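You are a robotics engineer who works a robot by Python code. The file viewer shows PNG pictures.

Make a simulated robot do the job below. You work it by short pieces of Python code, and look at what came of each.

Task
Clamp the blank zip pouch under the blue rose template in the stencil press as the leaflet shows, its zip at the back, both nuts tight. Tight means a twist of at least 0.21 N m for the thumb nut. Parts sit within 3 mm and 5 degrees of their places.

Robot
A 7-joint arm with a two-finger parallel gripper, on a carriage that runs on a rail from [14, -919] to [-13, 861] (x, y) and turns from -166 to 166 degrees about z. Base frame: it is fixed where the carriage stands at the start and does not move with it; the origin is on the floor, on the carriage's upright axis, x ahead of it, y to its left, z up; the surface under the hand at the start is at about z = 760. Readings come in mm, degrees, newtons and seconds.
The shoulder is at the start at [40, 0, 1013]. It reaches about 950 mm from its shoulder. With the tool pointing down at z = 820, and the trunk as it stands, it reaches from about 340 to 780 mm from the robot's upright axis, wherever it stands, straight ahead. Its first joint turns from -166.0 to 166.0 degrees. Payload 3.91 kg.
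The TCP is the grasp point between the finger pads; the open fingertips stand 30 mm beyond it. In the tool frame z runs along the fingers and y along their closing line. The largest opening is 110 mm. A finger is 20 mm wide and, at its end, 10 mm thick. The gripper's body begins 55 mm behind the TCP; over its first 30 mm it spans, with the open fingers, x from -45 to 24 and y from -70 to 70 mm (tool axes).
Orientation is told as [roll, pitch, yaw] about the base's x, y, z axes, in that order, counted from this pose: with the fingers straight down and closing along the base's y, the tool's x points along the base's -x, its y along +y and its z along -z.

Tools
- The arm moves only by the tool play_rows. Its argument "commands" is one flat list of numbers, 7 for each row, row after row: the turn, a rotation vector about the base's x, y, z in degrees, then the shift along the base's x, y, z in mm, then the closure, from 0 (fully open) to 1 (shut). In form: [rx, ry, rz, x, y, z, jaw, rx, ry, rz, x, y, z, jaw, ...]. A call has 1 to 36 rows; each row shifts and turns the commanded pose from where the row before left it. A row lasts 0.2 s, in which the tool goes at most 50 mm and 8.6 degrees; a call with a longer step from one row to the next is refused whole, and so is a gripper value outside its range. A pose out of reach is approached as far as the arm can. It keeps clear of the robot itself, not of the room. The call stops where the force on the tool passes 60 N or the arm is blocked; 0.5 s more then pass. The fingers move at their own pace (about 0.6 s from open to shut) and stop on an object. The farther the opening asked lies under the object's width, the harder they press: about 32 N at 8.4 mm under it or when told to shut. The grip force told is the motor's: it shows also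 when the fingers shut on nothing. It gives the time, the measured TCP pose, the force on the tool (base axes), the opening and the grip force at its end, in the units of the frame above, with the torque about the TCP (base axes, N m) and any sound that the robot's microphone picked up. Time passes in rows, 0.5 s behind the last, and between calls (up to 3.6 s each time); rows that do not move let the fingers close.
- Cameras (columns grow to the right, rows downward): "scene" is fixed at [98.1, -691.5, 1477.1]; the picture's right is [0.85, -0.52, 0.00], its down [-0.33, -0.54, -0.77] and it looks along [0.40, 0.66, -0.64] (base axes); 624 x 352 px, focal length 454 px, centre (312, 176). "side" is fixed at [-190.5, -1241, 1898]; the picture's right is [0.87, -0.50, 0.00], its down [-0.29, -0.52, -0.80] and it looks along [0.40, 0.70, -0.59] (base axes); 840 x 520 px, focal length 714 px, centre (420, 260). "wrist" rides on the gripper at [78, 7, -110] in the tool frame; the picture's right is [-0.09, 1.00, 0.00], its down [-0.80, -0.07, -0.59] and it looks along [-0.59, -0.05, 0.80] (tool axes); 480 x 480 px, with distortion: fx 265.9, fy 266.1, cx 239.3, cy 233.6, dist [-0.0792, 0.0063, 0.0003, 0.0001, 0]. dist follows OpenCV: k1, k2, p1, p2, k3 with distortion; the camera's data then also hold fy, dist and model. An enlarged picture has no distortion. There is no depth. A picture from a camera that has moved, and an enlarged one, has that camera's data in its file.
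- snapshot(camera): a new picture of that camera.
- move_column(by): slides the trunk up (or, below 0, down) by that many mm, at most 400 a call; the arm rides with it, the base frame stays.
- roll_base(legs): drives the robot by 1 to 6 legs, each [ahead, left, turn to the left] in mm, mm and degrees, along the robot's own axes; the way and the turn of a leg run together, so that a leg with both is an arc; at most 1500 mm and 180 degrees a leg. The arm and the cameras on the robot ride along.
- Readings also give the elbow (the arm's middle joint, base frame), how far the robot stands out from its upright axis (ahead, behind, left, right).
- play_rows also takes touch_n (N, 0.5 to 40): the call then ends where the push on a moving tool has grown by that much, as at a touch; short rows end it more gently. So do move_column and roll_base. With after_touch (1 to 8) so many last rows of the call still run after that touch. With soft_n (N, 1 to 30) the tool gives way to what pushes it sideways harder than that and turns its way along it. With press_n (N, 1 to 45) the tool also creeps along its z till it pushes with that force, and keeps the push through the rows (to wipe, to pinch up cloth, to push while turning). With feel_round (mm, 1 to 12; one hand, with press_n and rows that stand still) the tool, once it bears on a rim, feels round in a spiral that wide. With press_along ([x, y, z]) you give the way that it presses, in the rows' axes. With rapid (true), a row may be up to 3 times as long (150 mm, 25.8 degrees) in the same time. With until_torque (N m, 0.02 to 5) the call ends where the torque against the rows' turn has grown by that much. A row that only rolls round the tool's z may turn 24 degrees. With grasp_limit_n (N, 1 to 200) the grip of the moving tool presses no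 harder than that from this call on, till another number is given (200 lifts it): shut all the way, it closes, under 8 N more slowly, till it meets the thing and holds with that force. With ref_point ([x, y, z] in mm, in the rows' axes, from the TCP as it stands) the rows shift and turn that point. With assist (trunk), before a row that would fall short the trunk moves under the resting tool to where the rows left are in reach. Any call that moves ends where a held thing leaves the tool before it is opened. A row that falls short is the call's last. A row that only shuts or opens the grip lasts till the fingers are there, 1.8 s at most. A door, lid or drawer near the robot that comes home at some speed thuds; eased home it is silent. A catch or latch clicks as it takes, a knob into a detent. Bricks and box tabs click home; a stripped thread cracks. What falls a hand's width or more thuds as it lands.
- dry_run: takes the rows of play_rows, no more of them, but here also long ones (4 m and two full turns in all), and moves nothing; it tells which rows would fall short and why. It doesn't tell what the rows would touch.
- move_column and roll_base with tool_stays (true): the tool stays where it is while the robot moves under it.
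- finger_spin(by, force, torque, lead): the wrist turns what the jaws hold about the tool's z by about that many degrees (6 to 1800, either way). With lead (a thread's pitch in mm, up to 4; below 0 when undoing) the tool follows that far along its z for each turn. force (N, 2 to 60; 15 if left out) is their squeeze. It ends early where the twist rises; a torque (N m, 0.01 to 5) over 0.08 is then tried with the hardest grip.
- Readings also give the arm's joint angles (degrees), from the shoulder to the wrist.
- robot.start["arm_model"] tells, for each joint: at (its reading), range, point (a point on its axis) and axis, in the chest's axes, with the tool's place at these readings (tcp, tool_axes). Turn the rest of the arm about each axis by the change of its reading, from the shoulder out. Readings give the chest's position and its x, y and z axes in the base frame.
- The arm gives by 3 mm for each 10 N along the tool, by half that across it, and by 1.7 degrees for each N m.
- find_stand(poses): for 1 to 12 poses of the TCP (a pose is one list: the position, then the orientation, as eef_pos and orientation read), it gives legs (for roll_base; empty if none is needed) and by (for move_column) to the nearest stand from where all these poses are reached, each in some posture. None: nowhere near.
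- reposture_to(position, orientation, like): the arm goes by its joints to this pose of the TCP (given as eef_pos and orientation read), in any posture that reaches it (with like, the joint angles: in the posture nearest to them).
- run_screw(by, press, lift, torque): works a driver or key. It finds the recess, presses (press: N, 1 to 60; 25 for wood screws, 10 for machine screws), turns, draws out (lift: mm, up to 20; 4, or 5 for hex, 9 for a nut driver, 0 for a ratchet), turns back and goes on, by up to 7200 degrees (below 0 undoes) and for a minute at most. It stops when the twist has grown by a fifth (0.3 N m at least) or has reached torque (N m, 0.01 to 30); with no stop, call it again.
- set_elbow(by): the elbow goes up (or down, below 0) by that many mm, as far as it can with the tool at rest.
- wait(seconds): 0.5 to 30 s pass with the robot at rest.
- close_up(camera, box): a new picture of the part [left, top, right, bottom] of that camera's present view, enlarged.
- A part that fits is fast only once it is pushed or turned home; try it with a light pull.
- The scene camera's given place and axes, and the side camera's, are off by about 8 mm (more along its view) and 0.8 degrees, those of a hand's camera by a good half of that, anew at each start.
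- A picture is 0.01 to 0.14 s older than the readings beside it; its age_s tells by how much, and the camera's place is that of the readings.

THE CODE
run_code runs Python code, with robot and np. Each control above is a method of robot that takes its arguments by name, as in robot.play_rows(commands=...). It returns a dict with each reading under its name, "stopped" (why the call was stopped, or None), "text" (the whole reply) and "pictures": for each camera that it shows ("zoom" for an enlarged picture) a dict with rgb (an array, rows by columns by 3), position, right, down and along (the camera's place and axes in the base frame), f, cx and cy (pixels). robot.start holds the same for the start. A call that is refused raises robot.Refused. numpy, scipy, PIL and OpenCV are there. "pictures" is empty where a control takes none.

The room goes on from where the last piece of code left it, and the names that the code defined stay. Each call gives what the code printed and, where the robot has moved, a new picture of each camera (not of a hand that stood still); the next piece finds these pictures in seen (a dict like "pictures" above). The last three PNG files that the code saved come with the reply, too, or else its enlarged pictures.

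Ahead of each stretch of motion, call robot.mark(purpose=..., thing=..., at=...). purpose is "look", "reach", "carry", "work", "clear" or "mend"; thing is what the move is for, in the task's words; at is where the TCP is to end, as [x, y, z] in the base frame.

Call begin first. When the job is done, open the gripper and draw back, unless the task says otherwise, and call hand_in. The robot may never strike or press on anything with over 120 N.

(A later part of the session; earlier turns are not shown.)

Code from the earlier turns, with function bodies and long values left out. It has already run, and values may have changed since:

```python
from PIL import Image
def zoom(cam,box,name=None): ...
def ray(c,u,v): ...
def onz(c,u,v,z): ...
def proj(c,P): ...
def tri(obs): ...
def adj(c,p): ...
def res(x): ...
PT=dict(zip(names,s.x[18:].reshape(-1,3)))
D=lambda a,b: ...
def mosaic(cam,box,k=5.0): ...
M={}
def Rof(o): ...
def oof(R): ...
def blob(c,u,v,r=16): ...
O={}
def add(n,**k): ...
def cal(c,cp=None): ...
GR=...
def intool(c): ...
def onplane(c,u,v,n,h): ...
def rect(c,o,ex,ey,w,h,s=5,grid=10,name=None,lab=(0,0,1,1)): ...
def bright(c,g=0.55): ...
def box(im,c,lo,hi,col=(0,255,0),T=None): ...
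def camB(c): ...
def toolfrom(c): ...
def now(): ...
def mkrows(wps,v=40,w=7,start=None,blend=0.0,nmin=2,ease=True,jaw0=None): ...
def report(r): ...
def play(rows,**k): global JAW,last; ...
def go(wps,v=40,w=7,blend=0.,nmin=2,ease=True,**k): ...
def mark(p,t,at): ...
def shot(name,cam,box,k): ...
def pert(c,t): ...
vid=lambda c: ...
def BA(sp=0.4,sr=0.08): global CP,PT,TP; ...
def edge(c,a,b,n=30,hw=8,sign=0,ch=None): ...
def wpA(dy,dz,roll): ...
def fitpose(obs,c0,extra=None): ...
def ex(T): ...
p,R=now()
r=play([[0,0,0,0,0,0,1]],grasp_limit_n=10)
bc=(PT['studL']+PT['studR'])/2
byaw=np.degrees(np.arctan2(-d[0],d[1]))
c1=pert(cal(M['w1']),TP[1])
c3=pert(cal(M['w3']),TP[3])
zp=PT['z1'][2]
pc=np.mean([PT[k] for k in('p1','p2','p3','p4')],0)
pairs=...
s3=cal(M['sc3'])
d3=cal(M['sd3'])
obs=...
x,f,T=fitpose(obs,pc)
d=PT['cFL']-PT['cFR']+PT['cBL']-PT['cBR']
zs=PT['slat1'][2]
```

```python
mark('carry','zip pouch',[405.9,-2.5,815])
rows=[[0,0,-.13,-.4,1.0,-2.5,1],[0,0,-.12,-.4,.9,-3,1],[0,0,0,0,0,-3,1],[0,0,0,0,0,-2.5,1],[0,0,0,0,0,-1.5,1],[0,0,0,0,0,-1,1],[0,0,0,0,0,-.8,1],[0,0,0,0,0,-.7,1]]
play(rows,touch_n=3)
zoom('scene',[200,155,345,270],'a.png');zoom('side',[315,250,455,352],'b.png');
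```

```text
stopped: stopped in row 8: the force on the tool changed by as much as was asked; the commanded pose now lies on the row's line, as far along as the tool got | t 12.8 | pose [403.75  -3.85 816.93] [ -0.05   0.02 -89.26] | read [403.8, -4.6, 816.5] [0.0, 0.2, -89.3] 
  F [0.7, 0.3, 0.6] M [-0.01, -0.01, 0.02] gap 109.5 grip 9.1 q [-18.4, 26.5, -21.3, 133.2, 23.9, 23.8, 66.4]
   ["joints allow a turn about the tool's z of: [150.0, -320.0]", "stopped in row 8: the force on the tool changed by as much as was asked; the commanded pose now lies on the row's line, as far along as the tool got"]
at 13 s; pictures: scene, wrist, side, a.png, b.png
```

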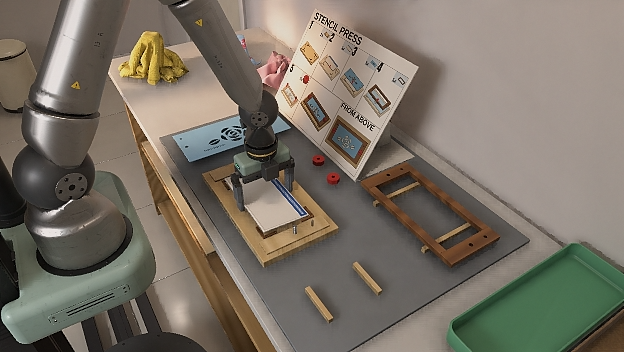

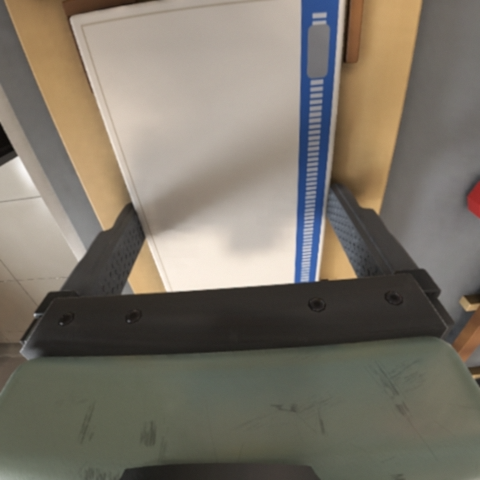

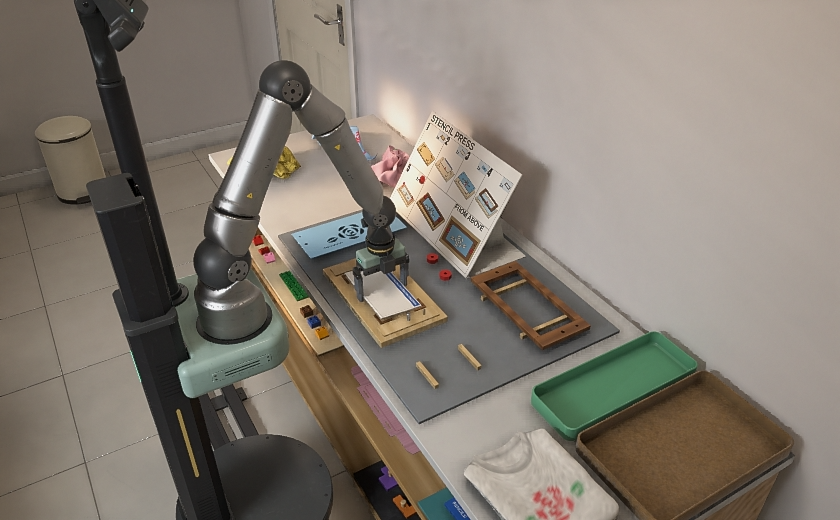

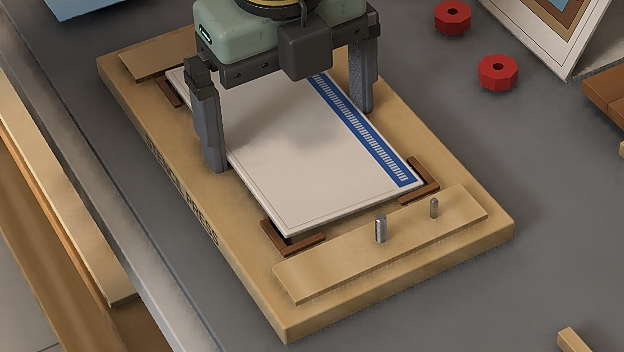

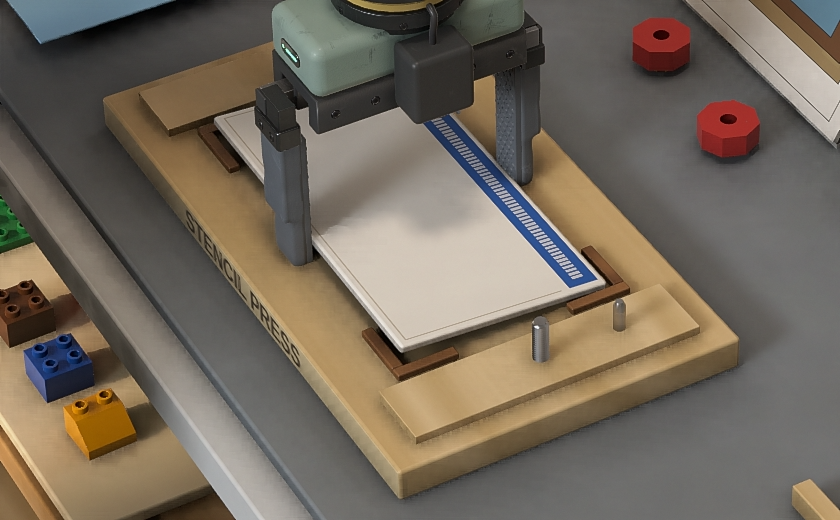

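```python
print(last['text'])
shot('w4','wrist',[0,0,480,320],3.0);shot('sc4','scene',[195,140,395,330],6.0);shot('sd4','side',[315,240,455,352],6.0)
Image.fromarray(bright(M['w4'],.7)['rgb']).save('a.png');Image.fromarray(M['sc4']['rgb'][:800,:900]).save('b.png');Image.fromarray(M['sd4']['rgb']).save('c.png')
```

```text
clock: 12.8
eef_pos: [403.8, -4.6, 816.5]
orientation: [0.0, 0.2, -89.3]
ft_force: [0.7, 0.3, 0.6]
moment: [-0.01, -0.01, 0.02]
finger_gap: 109.5
finger_force: 9.1
joint angles: [-18.4, 26.5, -21.3, 133.2, 23.9, 23.8, 66.4]
elbow: [233.6, 47.3, 1338.0]
joints allow a turn about the tool's z of: [150.0, -320.0]
trunk travel left (down, up): [-458.0, 132.0]
robot x, y, heading: [-1.3, 0.4, 0.2]
stands out: [473.0, 209.0, 1072.0, 1131.0]
chest position: [-0.2, -0.1, 1013.1]
chest axes: [[1.0, 0.0, 0.0], [0.0, 1.0, 0.0], [0.0, 0.0, 1.0]]
stopped in row 8: the force on the tool changed by as much as was asked; the commanded pose now lies on the row's line, as far along as the tool got
at 13 s; pictures: a.png, b.png, c.png
```

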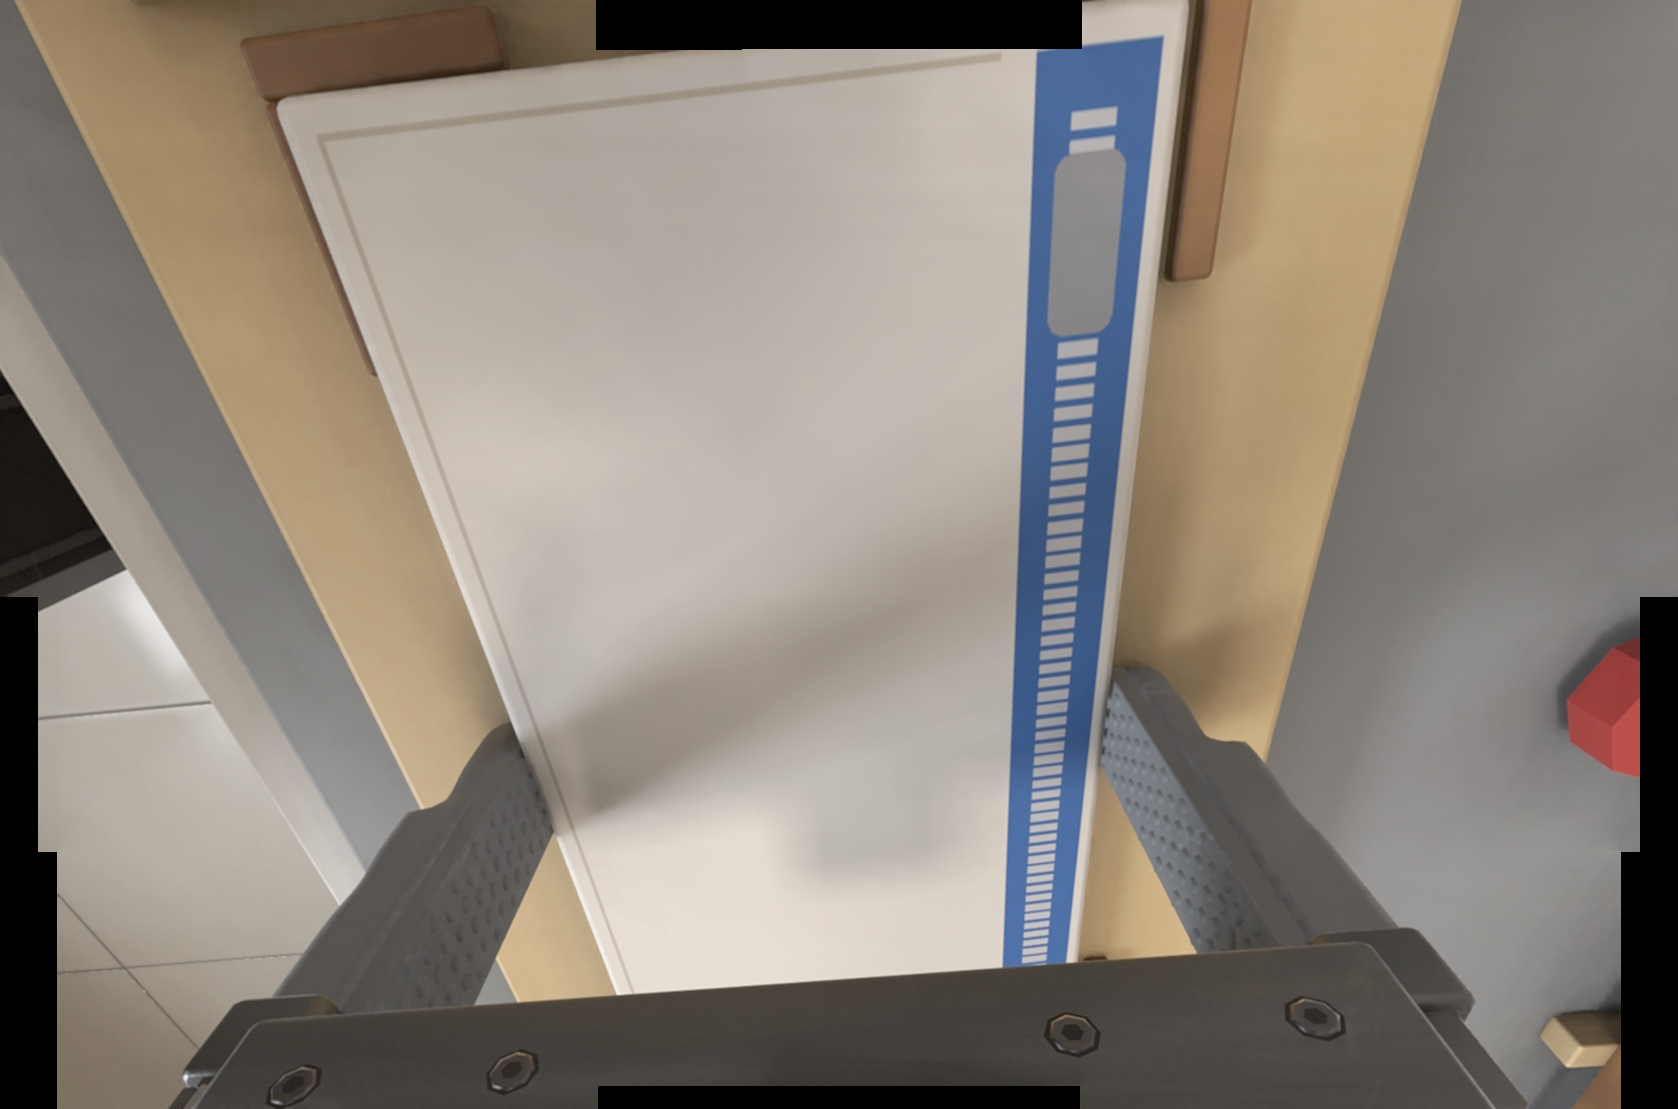

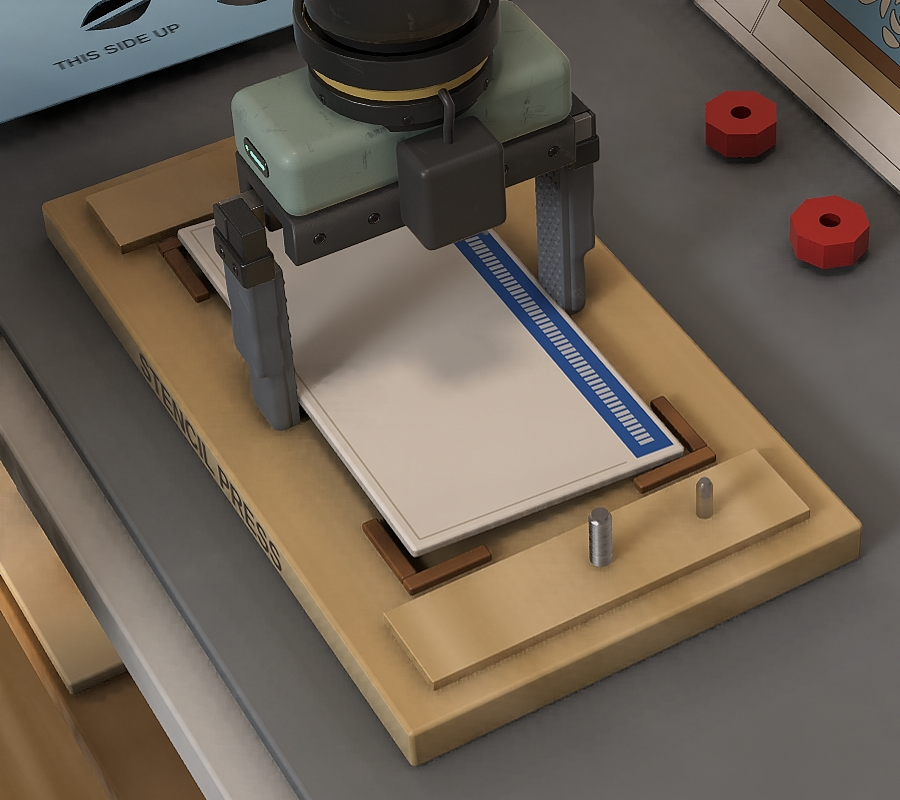

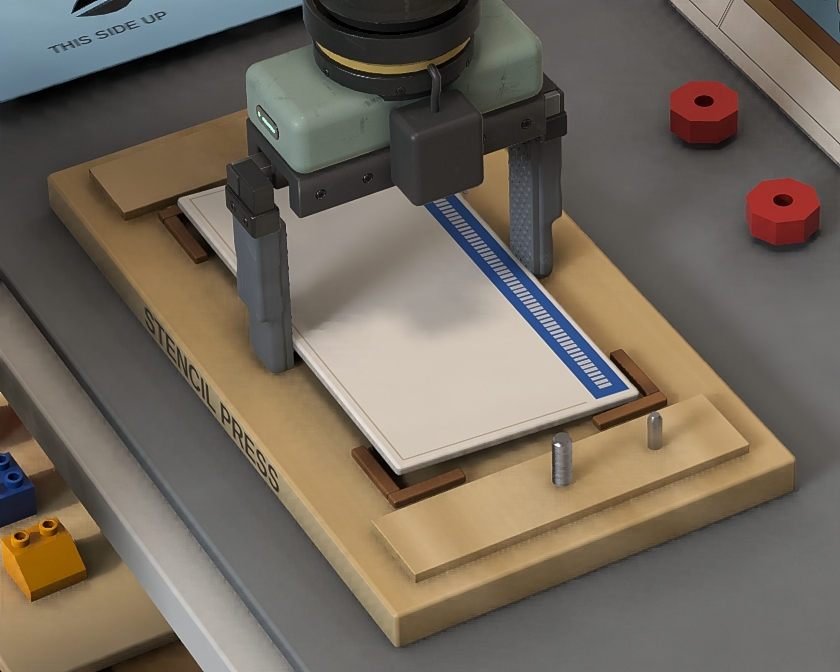

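```python
add('cFL',w4=(240,39));add('cFL2',w4=(492,5));add('cBL2',w4=(1212,277));del O['cFL']['sc3']
BA(0.7,0.12)
for k in('b_fr','studL','studR','cFL','cBL','cFR','cBR','cBL2'):print(k,PT[k])
c1=pert(cal(M['w1']),TP[1]);c4=pert(cal(M['w4']),TP[4]);zp=PT['z1'][2]
pc=np.mean([PT[k] for k in('p1','p2','p3','p4')],0);pc[2]=zp
obs=[(c4,onz(c1,*a,zp),b) for a,b in pairs]
s3=cal(M['sc4']);d3=cal(M['sd4'])
obs+=[(s3,PT['z2'],(676,445)),(s3,PT['z3'],(639,459)),(s3,PT['s4'],(188,234)),(s3,PT['s3'],(418,539)),(d3,PT['z2'],(630,389)),(d3,PT['z3'],(598,399)),(d3,PT['s4'],(188,201)),(d3,PT['s3'],(403,459))]
x,f,T=fitpose(obs,pc);print(x,f)
print('tool',c4['tool'][0],oof(c4['tool'][1]))
for k in('p1','p2','p3','p4'):print(k,T(PT[k]))
print('centre',T(pc),'guides',np.mean([PT[k] for k in('cFL','cBL','cFR','cBR')],0),(PT['studL']+PT['studR'])/2)
print(onz(c4,1177,200,PT['cBL2'][2]),onz(c4,1221,200,PT['cBL2'][2]),onz(c4,1165,200,T(PT['p1'])[2]-1),onz(c4,318,220,T(PT['p4'])[2]-1))
```

```text
sc0 rms 0.72 [('rL_fo', [-0.4, 2.2])]
sd0 rms 0.68 [('rL_fo', [-0.4, 2.5]), ('rR_fo', [0.2, -2.0])]
w0 rms 0.66 [('fi1', [-2.2, 0.7]), ('s3', [-2.4, -0.0])]
w1 rms 0.43 []
w3 rms 0.11 []
sd3 rms 0.82 []
w4 rms 0.21 []
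sc3 rms 0.54 []
sc1 rms 0.32 []
sd1 rms 0.68 []
tool w0 (10, -55, 29.5) [-0.05 -3.81]
tool w0 (-10, 55, 29.5) [-1.73  4.32]
tool sc1 (10, 55, 29.5) [-2.23  1.19]
[[ 4.07 -1.1  -6.69 -0.37  0.12 -0.42]
 [-0.58 -5.56 -0.03 -0.18 -0.1  -0.14]
 [ 1.55 -3.9  -0.06  0.25  0.1   0.59]] 97.72105080424562 {0: array([ 0.03, -0.27, -0.44, -0.02, -0.04, -0.01]), 1: array([-0.21,  0.57, -0.51, -0.04,  0.08, -0.13]), 3: array([-0.41, -0.84,  0.45, -0.  , -0.01,  0.07]), 4: array([ 0.55,  0.46,  0.36,  0.02, -0.03,  0.04])}
b_fr [ 319.1  -163.5   785.45]
studL [403.6  126.38 814.08]
studR [ 407.49 -132.37  814.08]
cFL [342.31 102.42 789.86]
cBL [465.76 104.58 789.93]
cFR [ 346.18 -110.02  790.04]
cBR [ 468.83 -108.1   789.96]
cBL2 [466.02  68.11 789.92]
[-16.12 288.54  11.24  -2.99   3.12 -89.91] [-0.27  0.39  0.14 -0.49 -0.02 -0.68 -0.27 -0.25 -0.54  1.05 -2.09 -0.24  0.18 -2.02  3.18 -2.43  1.42  2.01 -0.16 -0.15  0.34 -0.91  2.56 -1.64  0.15  2.03]
tool [404.3   -3.39 817.29] [ -0.02   0.04 -89.22]
p1 [456.98  96.93 792.26]
p2 [ 459.63 -101.85  791.89]
p3 [ 351.59 -103.83  799.2 ]
p4 [348.67  95.04 799.67]
centre [404.26  -3.43 796.4 ] guides [405.77  -2.78 789.95] [405.55  -3.   814.08]
[459.58  77.24 789.92] [465.51  76.76 789.92] [457.52  77.37 791.26] [348.07  84.05 798.67]
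at 13 s; pictures: none, as the robot has not moved
```

```python
mark('carry','zip pouch',[405.5,-2.9,817.5])
play([[0,0,0.05,.6,.25,.4,1],[0,0,0.05,.6,.25,0,1]])
shot('w5','wrist',[0,0,480,320],3.0)
for k in('w4','w5'):
    print(k,edge(M[k],(1238,80),(1217,230),n=3,hw=22,sign=0).round(1).tolist(),edge(M[k],(280,35),(440,13),n=3,hw=12,ch=(1,-1.2,0.4)).round(1).tolist())
Image.fromarray(np.vstack([bright(M[k],.7)['rgb'][:400,150:1400] for k in('w4','w5')])).save('a.png')
```

```text
stopped: None | t 13.5 | pose [405.04  -1.46 816.94] [ -0.04  -0.14 -89.29] | read [405.4, -2.9, 816.2] [0.0, 0.1, -89.3] 
  F [-1.1, -0.9, 1.4] M [-0.07, -0.04, -0.03] gap 109.5 grip 8.9 q [-18.5, 26.6, -21.4, 132.9, 23.8, 24.0, 66.6]
   ["joints allow a turn about the tool's z of: [150.0, -320.0]"]
w4 [[1240.0, 80.3], [1229.0, 155.2], [1217.7, 230.1]] [[280.0, 35.0], [360.0, 24.2], [439.9, 12.5]]
w5 [[1226.9, 78.4], [1216.6, 153.5], [1205.9, 228.4]] [[281.4, 45.4], [361.5, 35.1], [441.5, 23.9]]
at 14 s; pictures: scene, wrist, side, a.png
```

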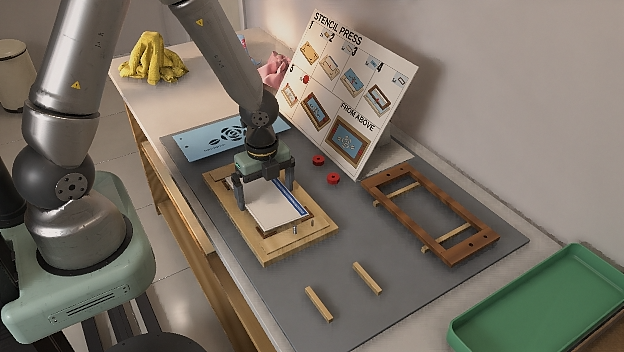

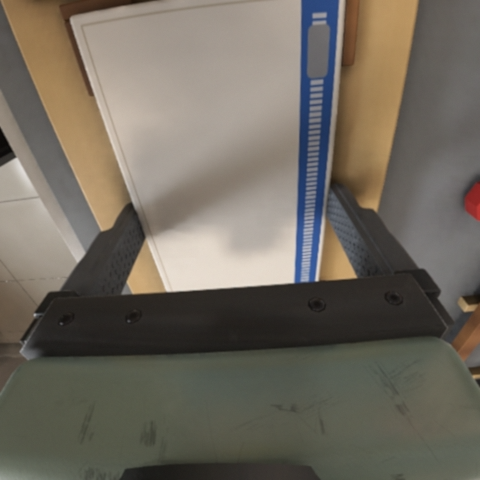

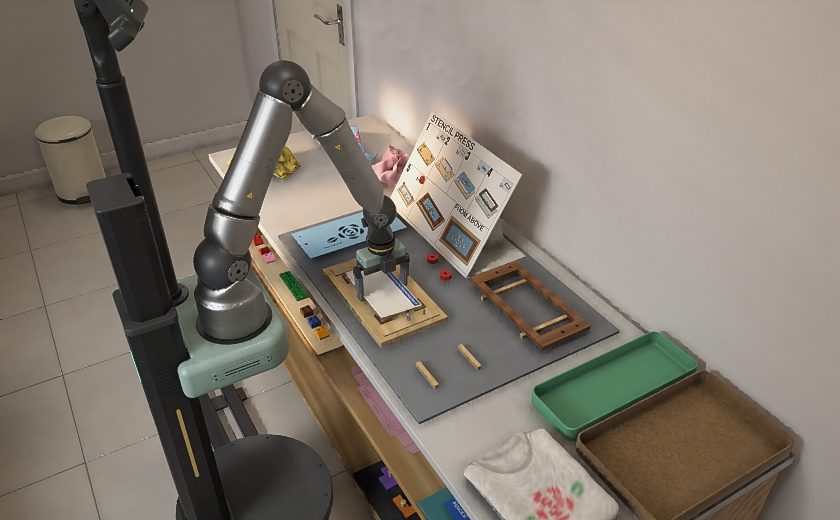

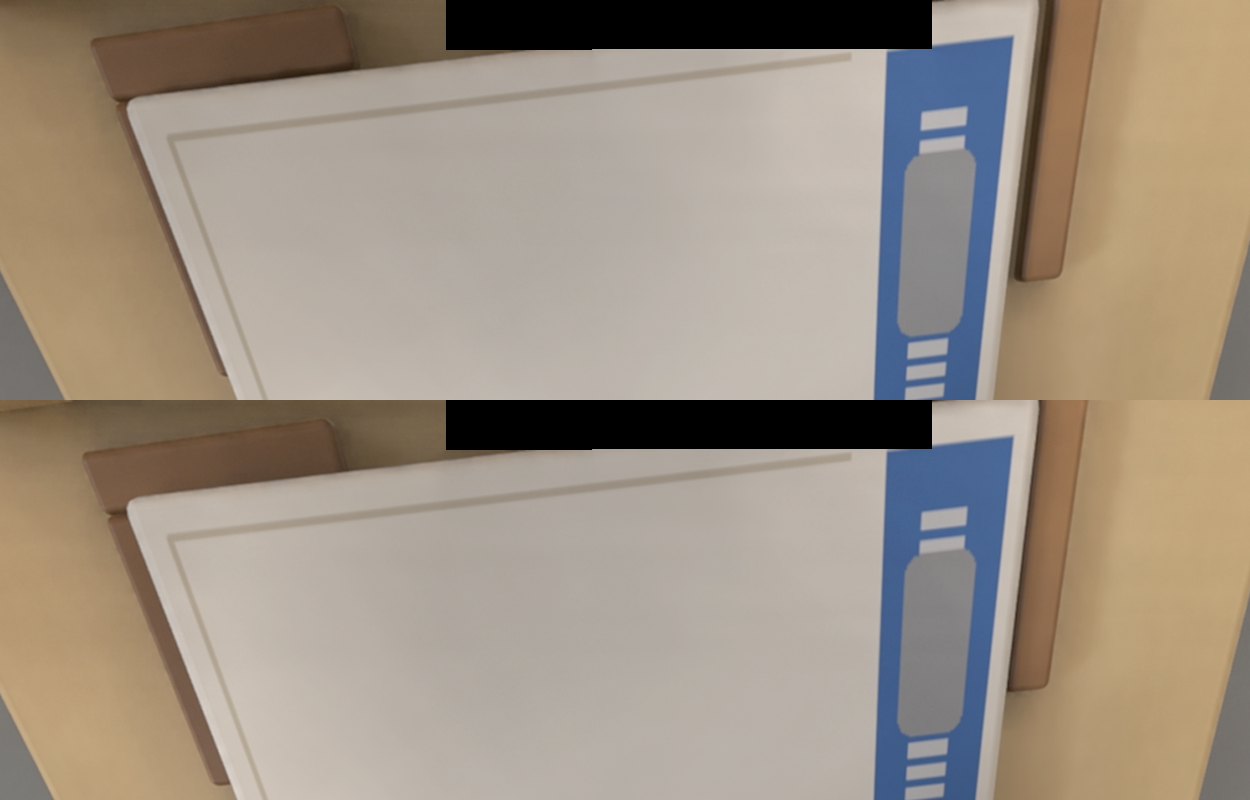

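```python
mark('clear','zip pouch',[405.5,-2.5,817])
play([[0,0,0,0,0,0,0]])
zoom('scene',[200,155,345,270],'a.png');zoom('side',[315,250,455,352],'b.png');
```

```text
stopped: None | t 13.9 | pose [405.19  -1.33 817.02] [ -0.02  -0.12 -89.28] | read [405.4, -2.8, 816.2] [0.0, 0.2, -89.3] 
  F [0.1, -0.4, 0.9] M [0.01, 0.06, 0.04] gap 109.5 grip 9.3 q [-18.5, 26.6, -21.4, 132.9, 23.8, 23.9, 66.6]
   ['mean force: [-0.06, 0.15, 0.28]', "joints allow a turn about the tool's z of: [150.0, -320.0]"]
at 14 s; pictures: scene, wrist, side, a.png, b.png
```

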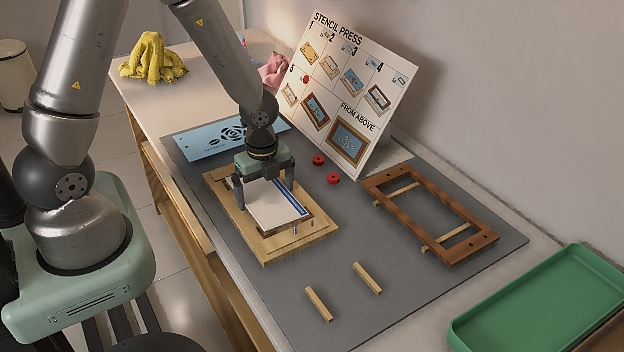

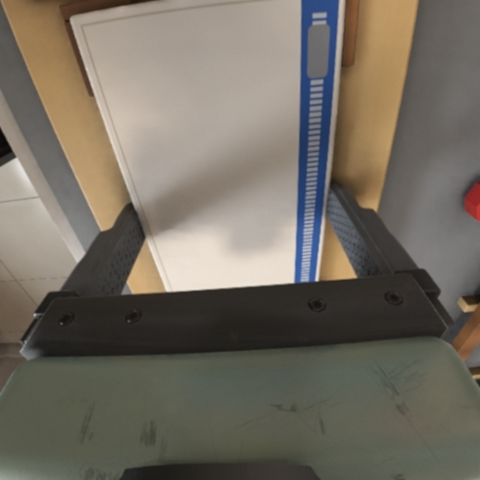

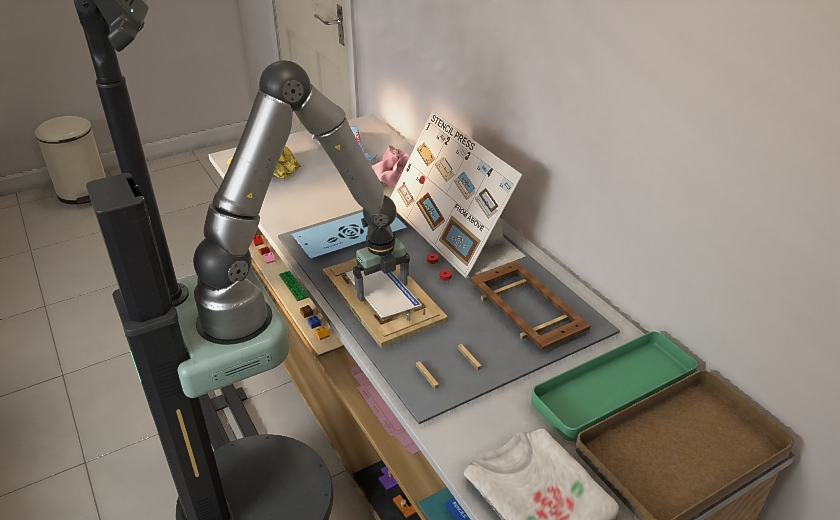

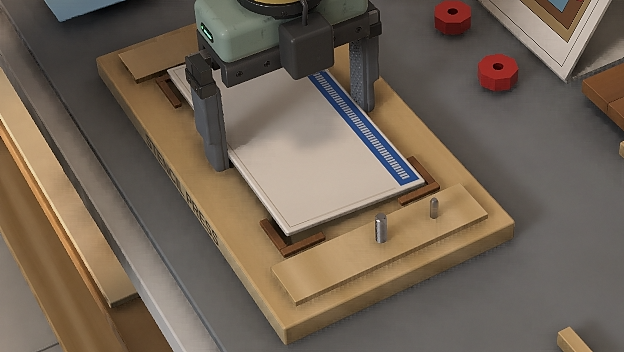

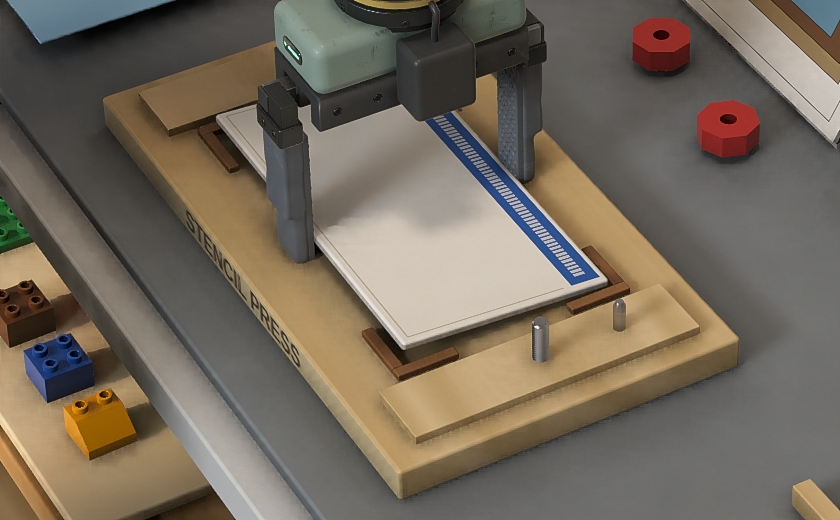

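```python
r=robot.wait(seconds=0.6);report(r)
zoom('scene',[200,155,345,270],'a.png');
```

```text
stopped: None | t 14.5 | pose [405.19  -1.41 816.91] [ -0.03  -0.12 -89.27] | read [405.5, -2.8, 816.2] [0.0, 0.2, -89.3] 
  F [0.7, 0.5, -0.8] M [-0.01, -0.01, -0.02] gap 109.5 grip 9.1 q [-18.5, 26.6, -21.3, 132.9, 23.9, 24.0, 66.6]
   ['mean force: [0.15, -0.3, 0.23]']
at 15 s; pictures: scene, wrist, side, a.png
```

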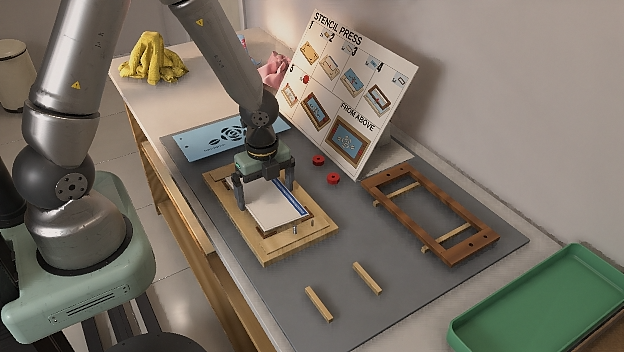

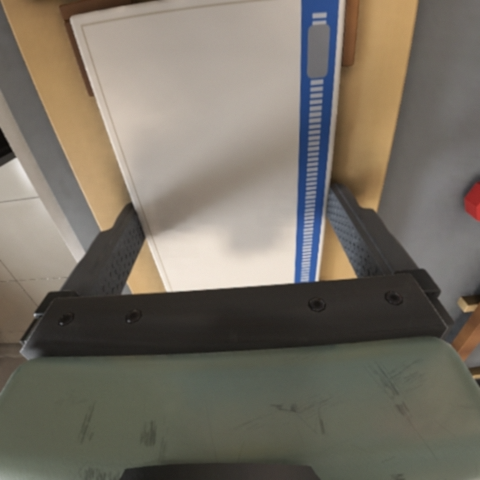

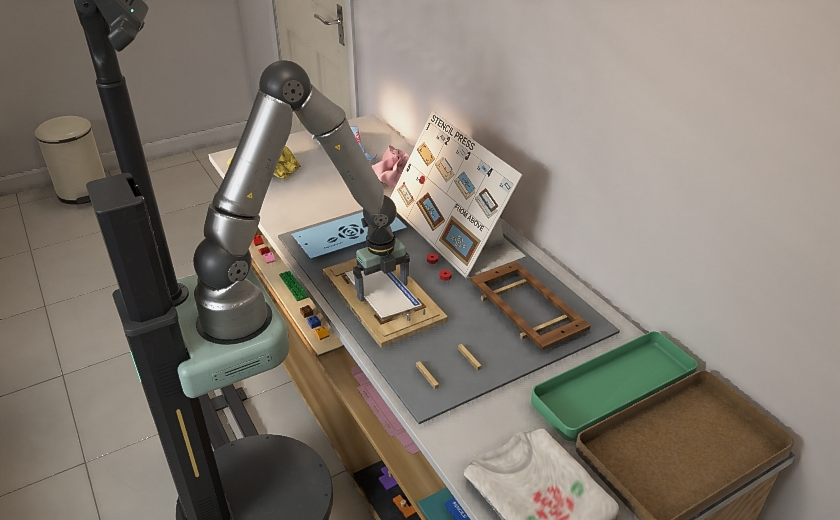

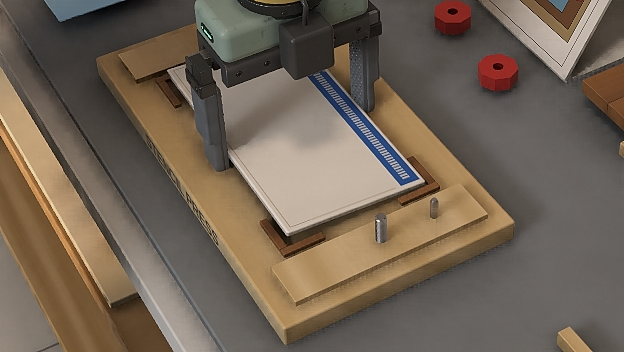

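```python
mark('mend','zip pouch',[405.5,-2.5,817])
play([[0,0,0,0,0,0,1]]*2,grasp_limit_n=200)
mark('clear','zip pouch',[405.5,-2.5,817])
play([[0,0,0,0,0,0,0]]*2)
zoom('scene',[200,155,345,270],'a.png');zoom('side',[315,250,455,352],'b.png');
```

```text
stopped: None | t 15.3 | pose [405.18  -1.42 816.92] [ -0.03  -0.12 -89.28] | read [405.5, -2.8, 816.2] [0.0, 0.2, -89.3] 
  F [-0.2, -0.8, -0.2] M [0.0, 0.0, 0.0] gap 108.7 grip 31.1 q [-18.5, 26.6, -21.4, 132.9, 23.8, 24.0, 66.6]
   ['mean force: [0.02, -0.04, 0.64]', "joints allow a turn about the tool's z of: [150.0, -320.0]"]
stopped: None | t 15.9 | pose [405.19  -1.45 816.94] [ -0.03  -0.13 -89.27] | read [405.5, -2.9, 816.2] [0.0, 0.1, -89.3] 
  F [0.7, -0.3, 0.5] M [-0.01, 0.03, 0.0] gap 109.9 grip 0.1 q [-18.5, 26.6, -21.4, 132.9, 23.8, 23.9, 66.6]
   ['mean force: [-0.15, -0.13, 0.26]', "joints allow a turn about the tool's z of: [150.0, -320.0]"]
at 16 s; pictures: scene, wrist, side, a.png, b.png
```

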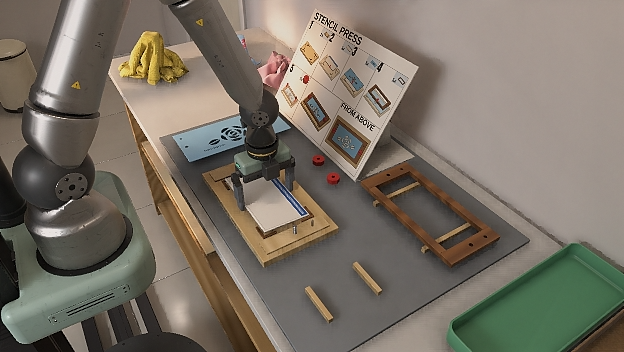

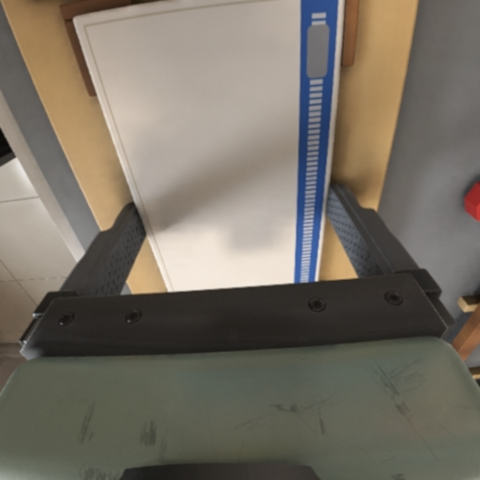

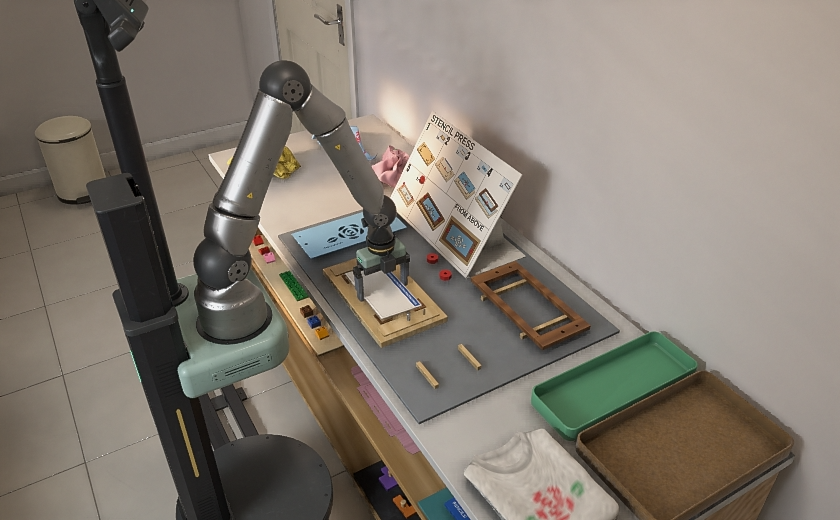

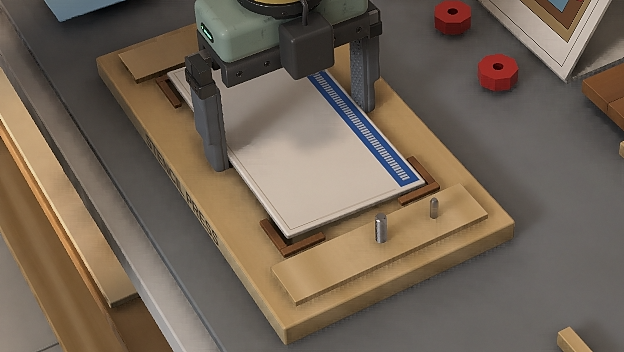

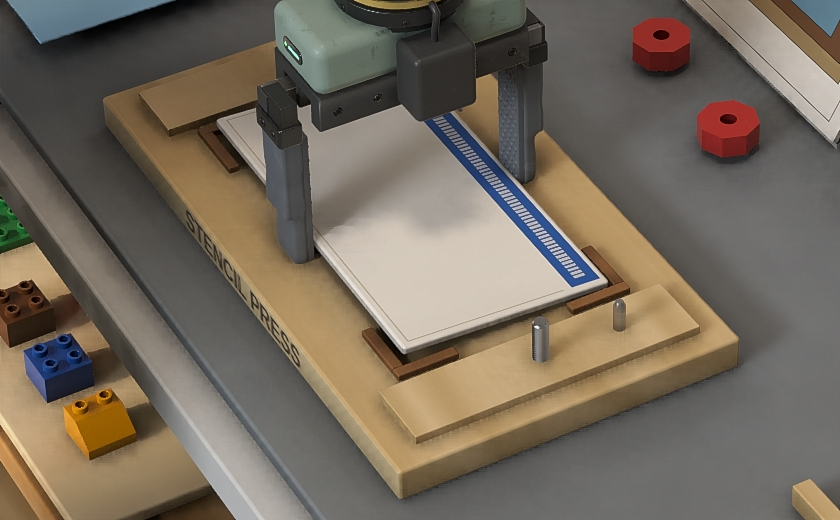

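```python
mark('clear','zip pouch',[402.5,-3,823])
play([[0,-a,0,0,-.12,0.1,0] for a in(.6,1,1.2,1.2,1)],ref_point=[-65,0,-30])
zoom('scene',[200,155,345,270],'a.png');zoom('side',[315,250,455,352],'b.png');
```

```text
stopped: None | t 17.2 | pose [402.83  -1.89 823.61] [  4.76  -0.22 -89.19] | read [403.4, -3.4, 822.8] [4.8, -0.1, -89.2] 
  F [0.0, -0.6, -0.9] M [-0.02, 0.0, 0.04] gap 109.9 grip 0.1 q [-17.2, 23.8, -19.6, 136.3, 25.8, 18.0, 64.4]
   ["joints allow a turn about the tool's z of: [150.0, -330.0]"]
at 17 s; pictures: scene, wrist, side, a.png, b.png
```

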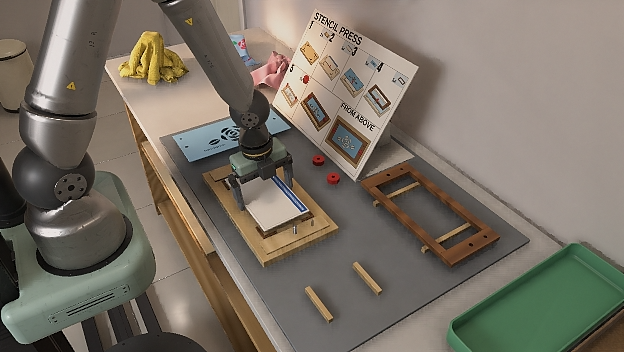

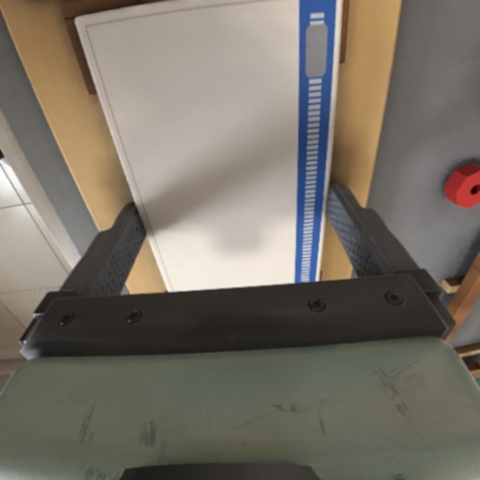

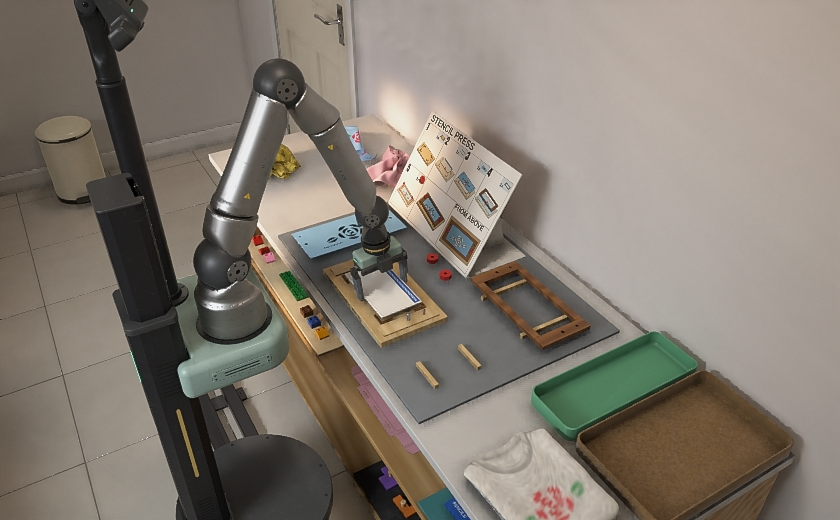

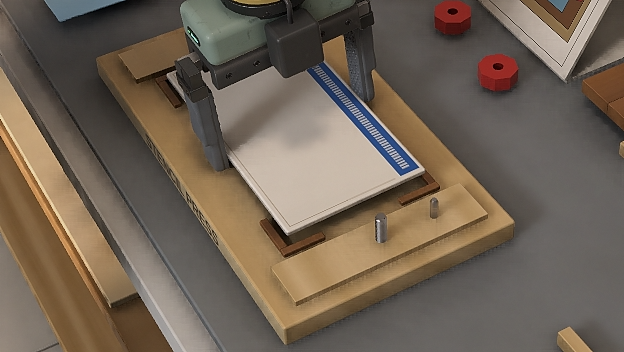

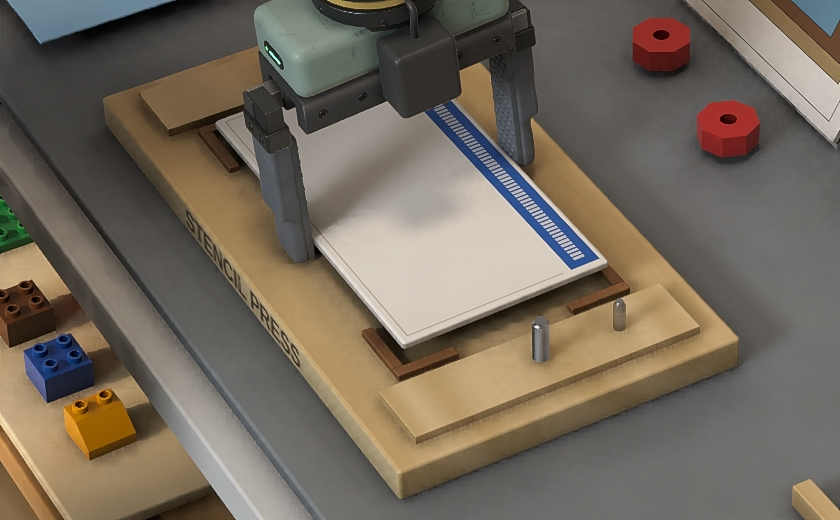

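```python
mark('mend','zip pouch',[404.6,-2.7,817.7])
play([[0,a,0,dx,0,-0.1,0] for a,dx in((1,-.4),(1.2,-.3),(1.1,0),(.8,0),(.5,0))],ref_point=[-62,0,-35.4])
zoom('scene',[200,155,345,270],'a.png');zoom('side',[315,250,455,352],'b.png');zoom('wrist',[280,0,400,120],'c.png');
```

```text
stopped: None | t 18.6 | pose [404.33  -2.69 817.74] [  0.63   0.25 -89.21] | read [405.2, -3.1, 817.4] [0.7, 0.1, -89.1] 
  F [1.2, 0.0, -0.6] M [-0.01, 0.01, 0.0] gap 109.9 grip 0.1 q [-18.1, 26.1, -21.0, 133.4, 24.2, 23.3, 66.0]
   ["joints allow a turn about the tool's z of: [150.0, -320.0]"]
at 19 s; pictures: scene, wrist, side, a.png, b.png, c.png
```

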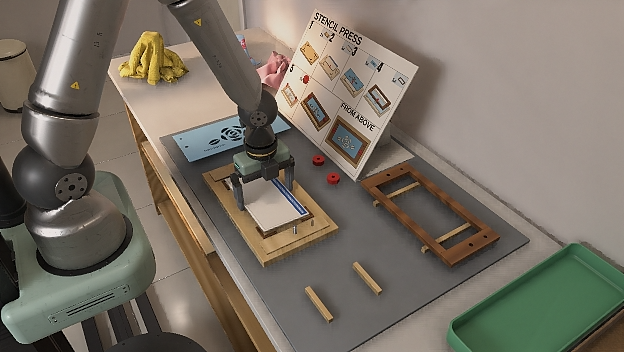

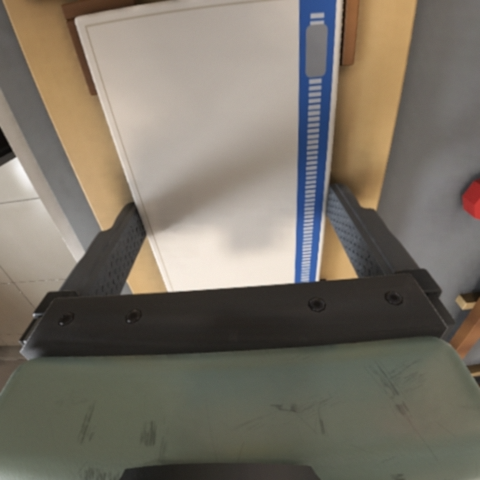

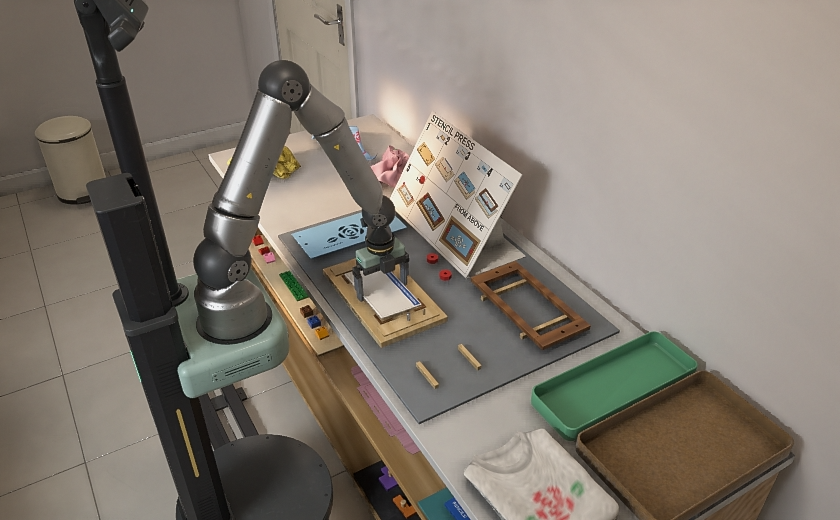

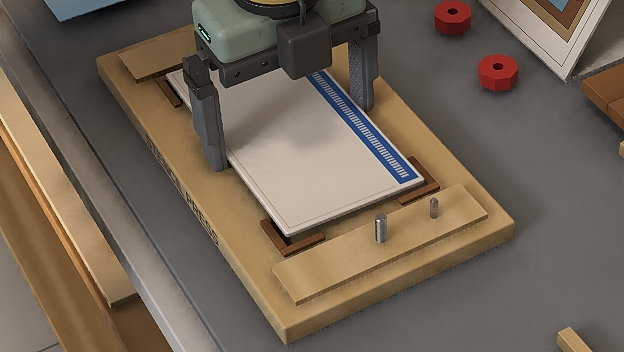

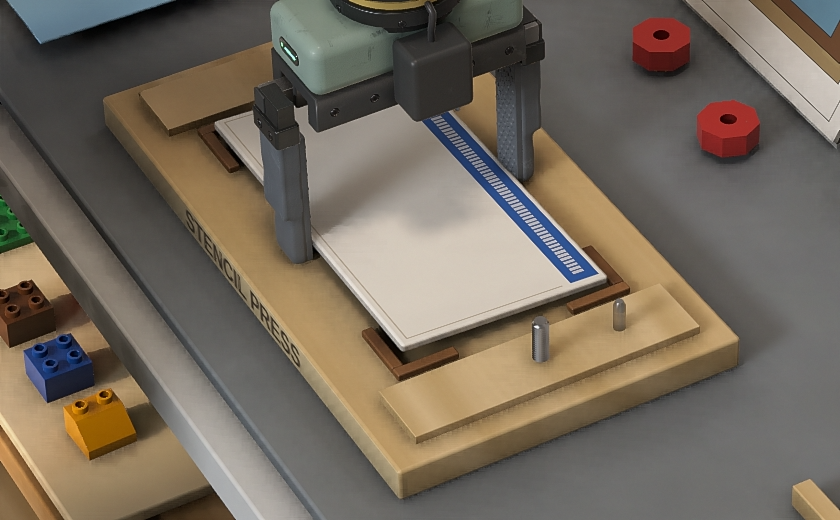

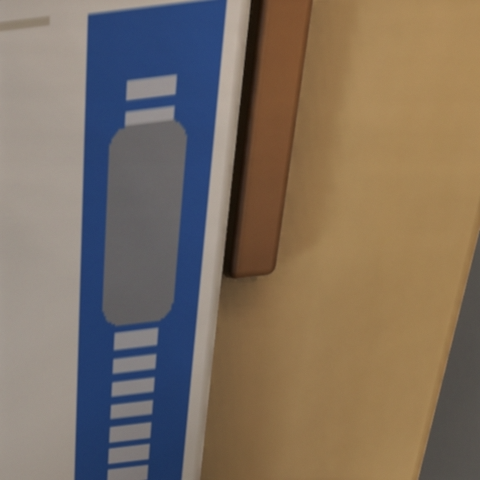

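```python
mark('mend','zip pouch',[407,-2.8,817.2])
r=play([[0,0,0,1.2,0,-.3,0],[0,0,0,.8,0,-.1,0],[0,0,0,.5,0,0,0]])
if r['ft_force'][0]<-2.5:
    mark('clear','zip pouch',[404.5,-2.8,822.5])
    play([[0,-a,0,0.08,0,0,0] for a in(.6,1,1.1,1,.8)],ref_point=[-65,0,-30])
zoom('scene',[200,155,345,270],'a.png');zoom('side',[315,250,455,352],'b.png');
```

```text
stopped: None | t 19.3 | pose [405.56  -1.27 817.77] [  0.5    0.16 -89.22] | read [407.0, -4.3, 816.9] [0.6, 0.1, -89.1] 
  F [-1.5, 0.7, -0.1] M [0.0, 0.02, -0.07] gap 109.9 grip 0.1 q [-18.1, 26.4, -21.0, 133.1, 24.2, 23.5, 66.0]
   ["joints allow a turn about the tool's z of: [150.0, -320.0]"]
at 19 s; pictures: scene, wrist, side, a.png, b.png
```

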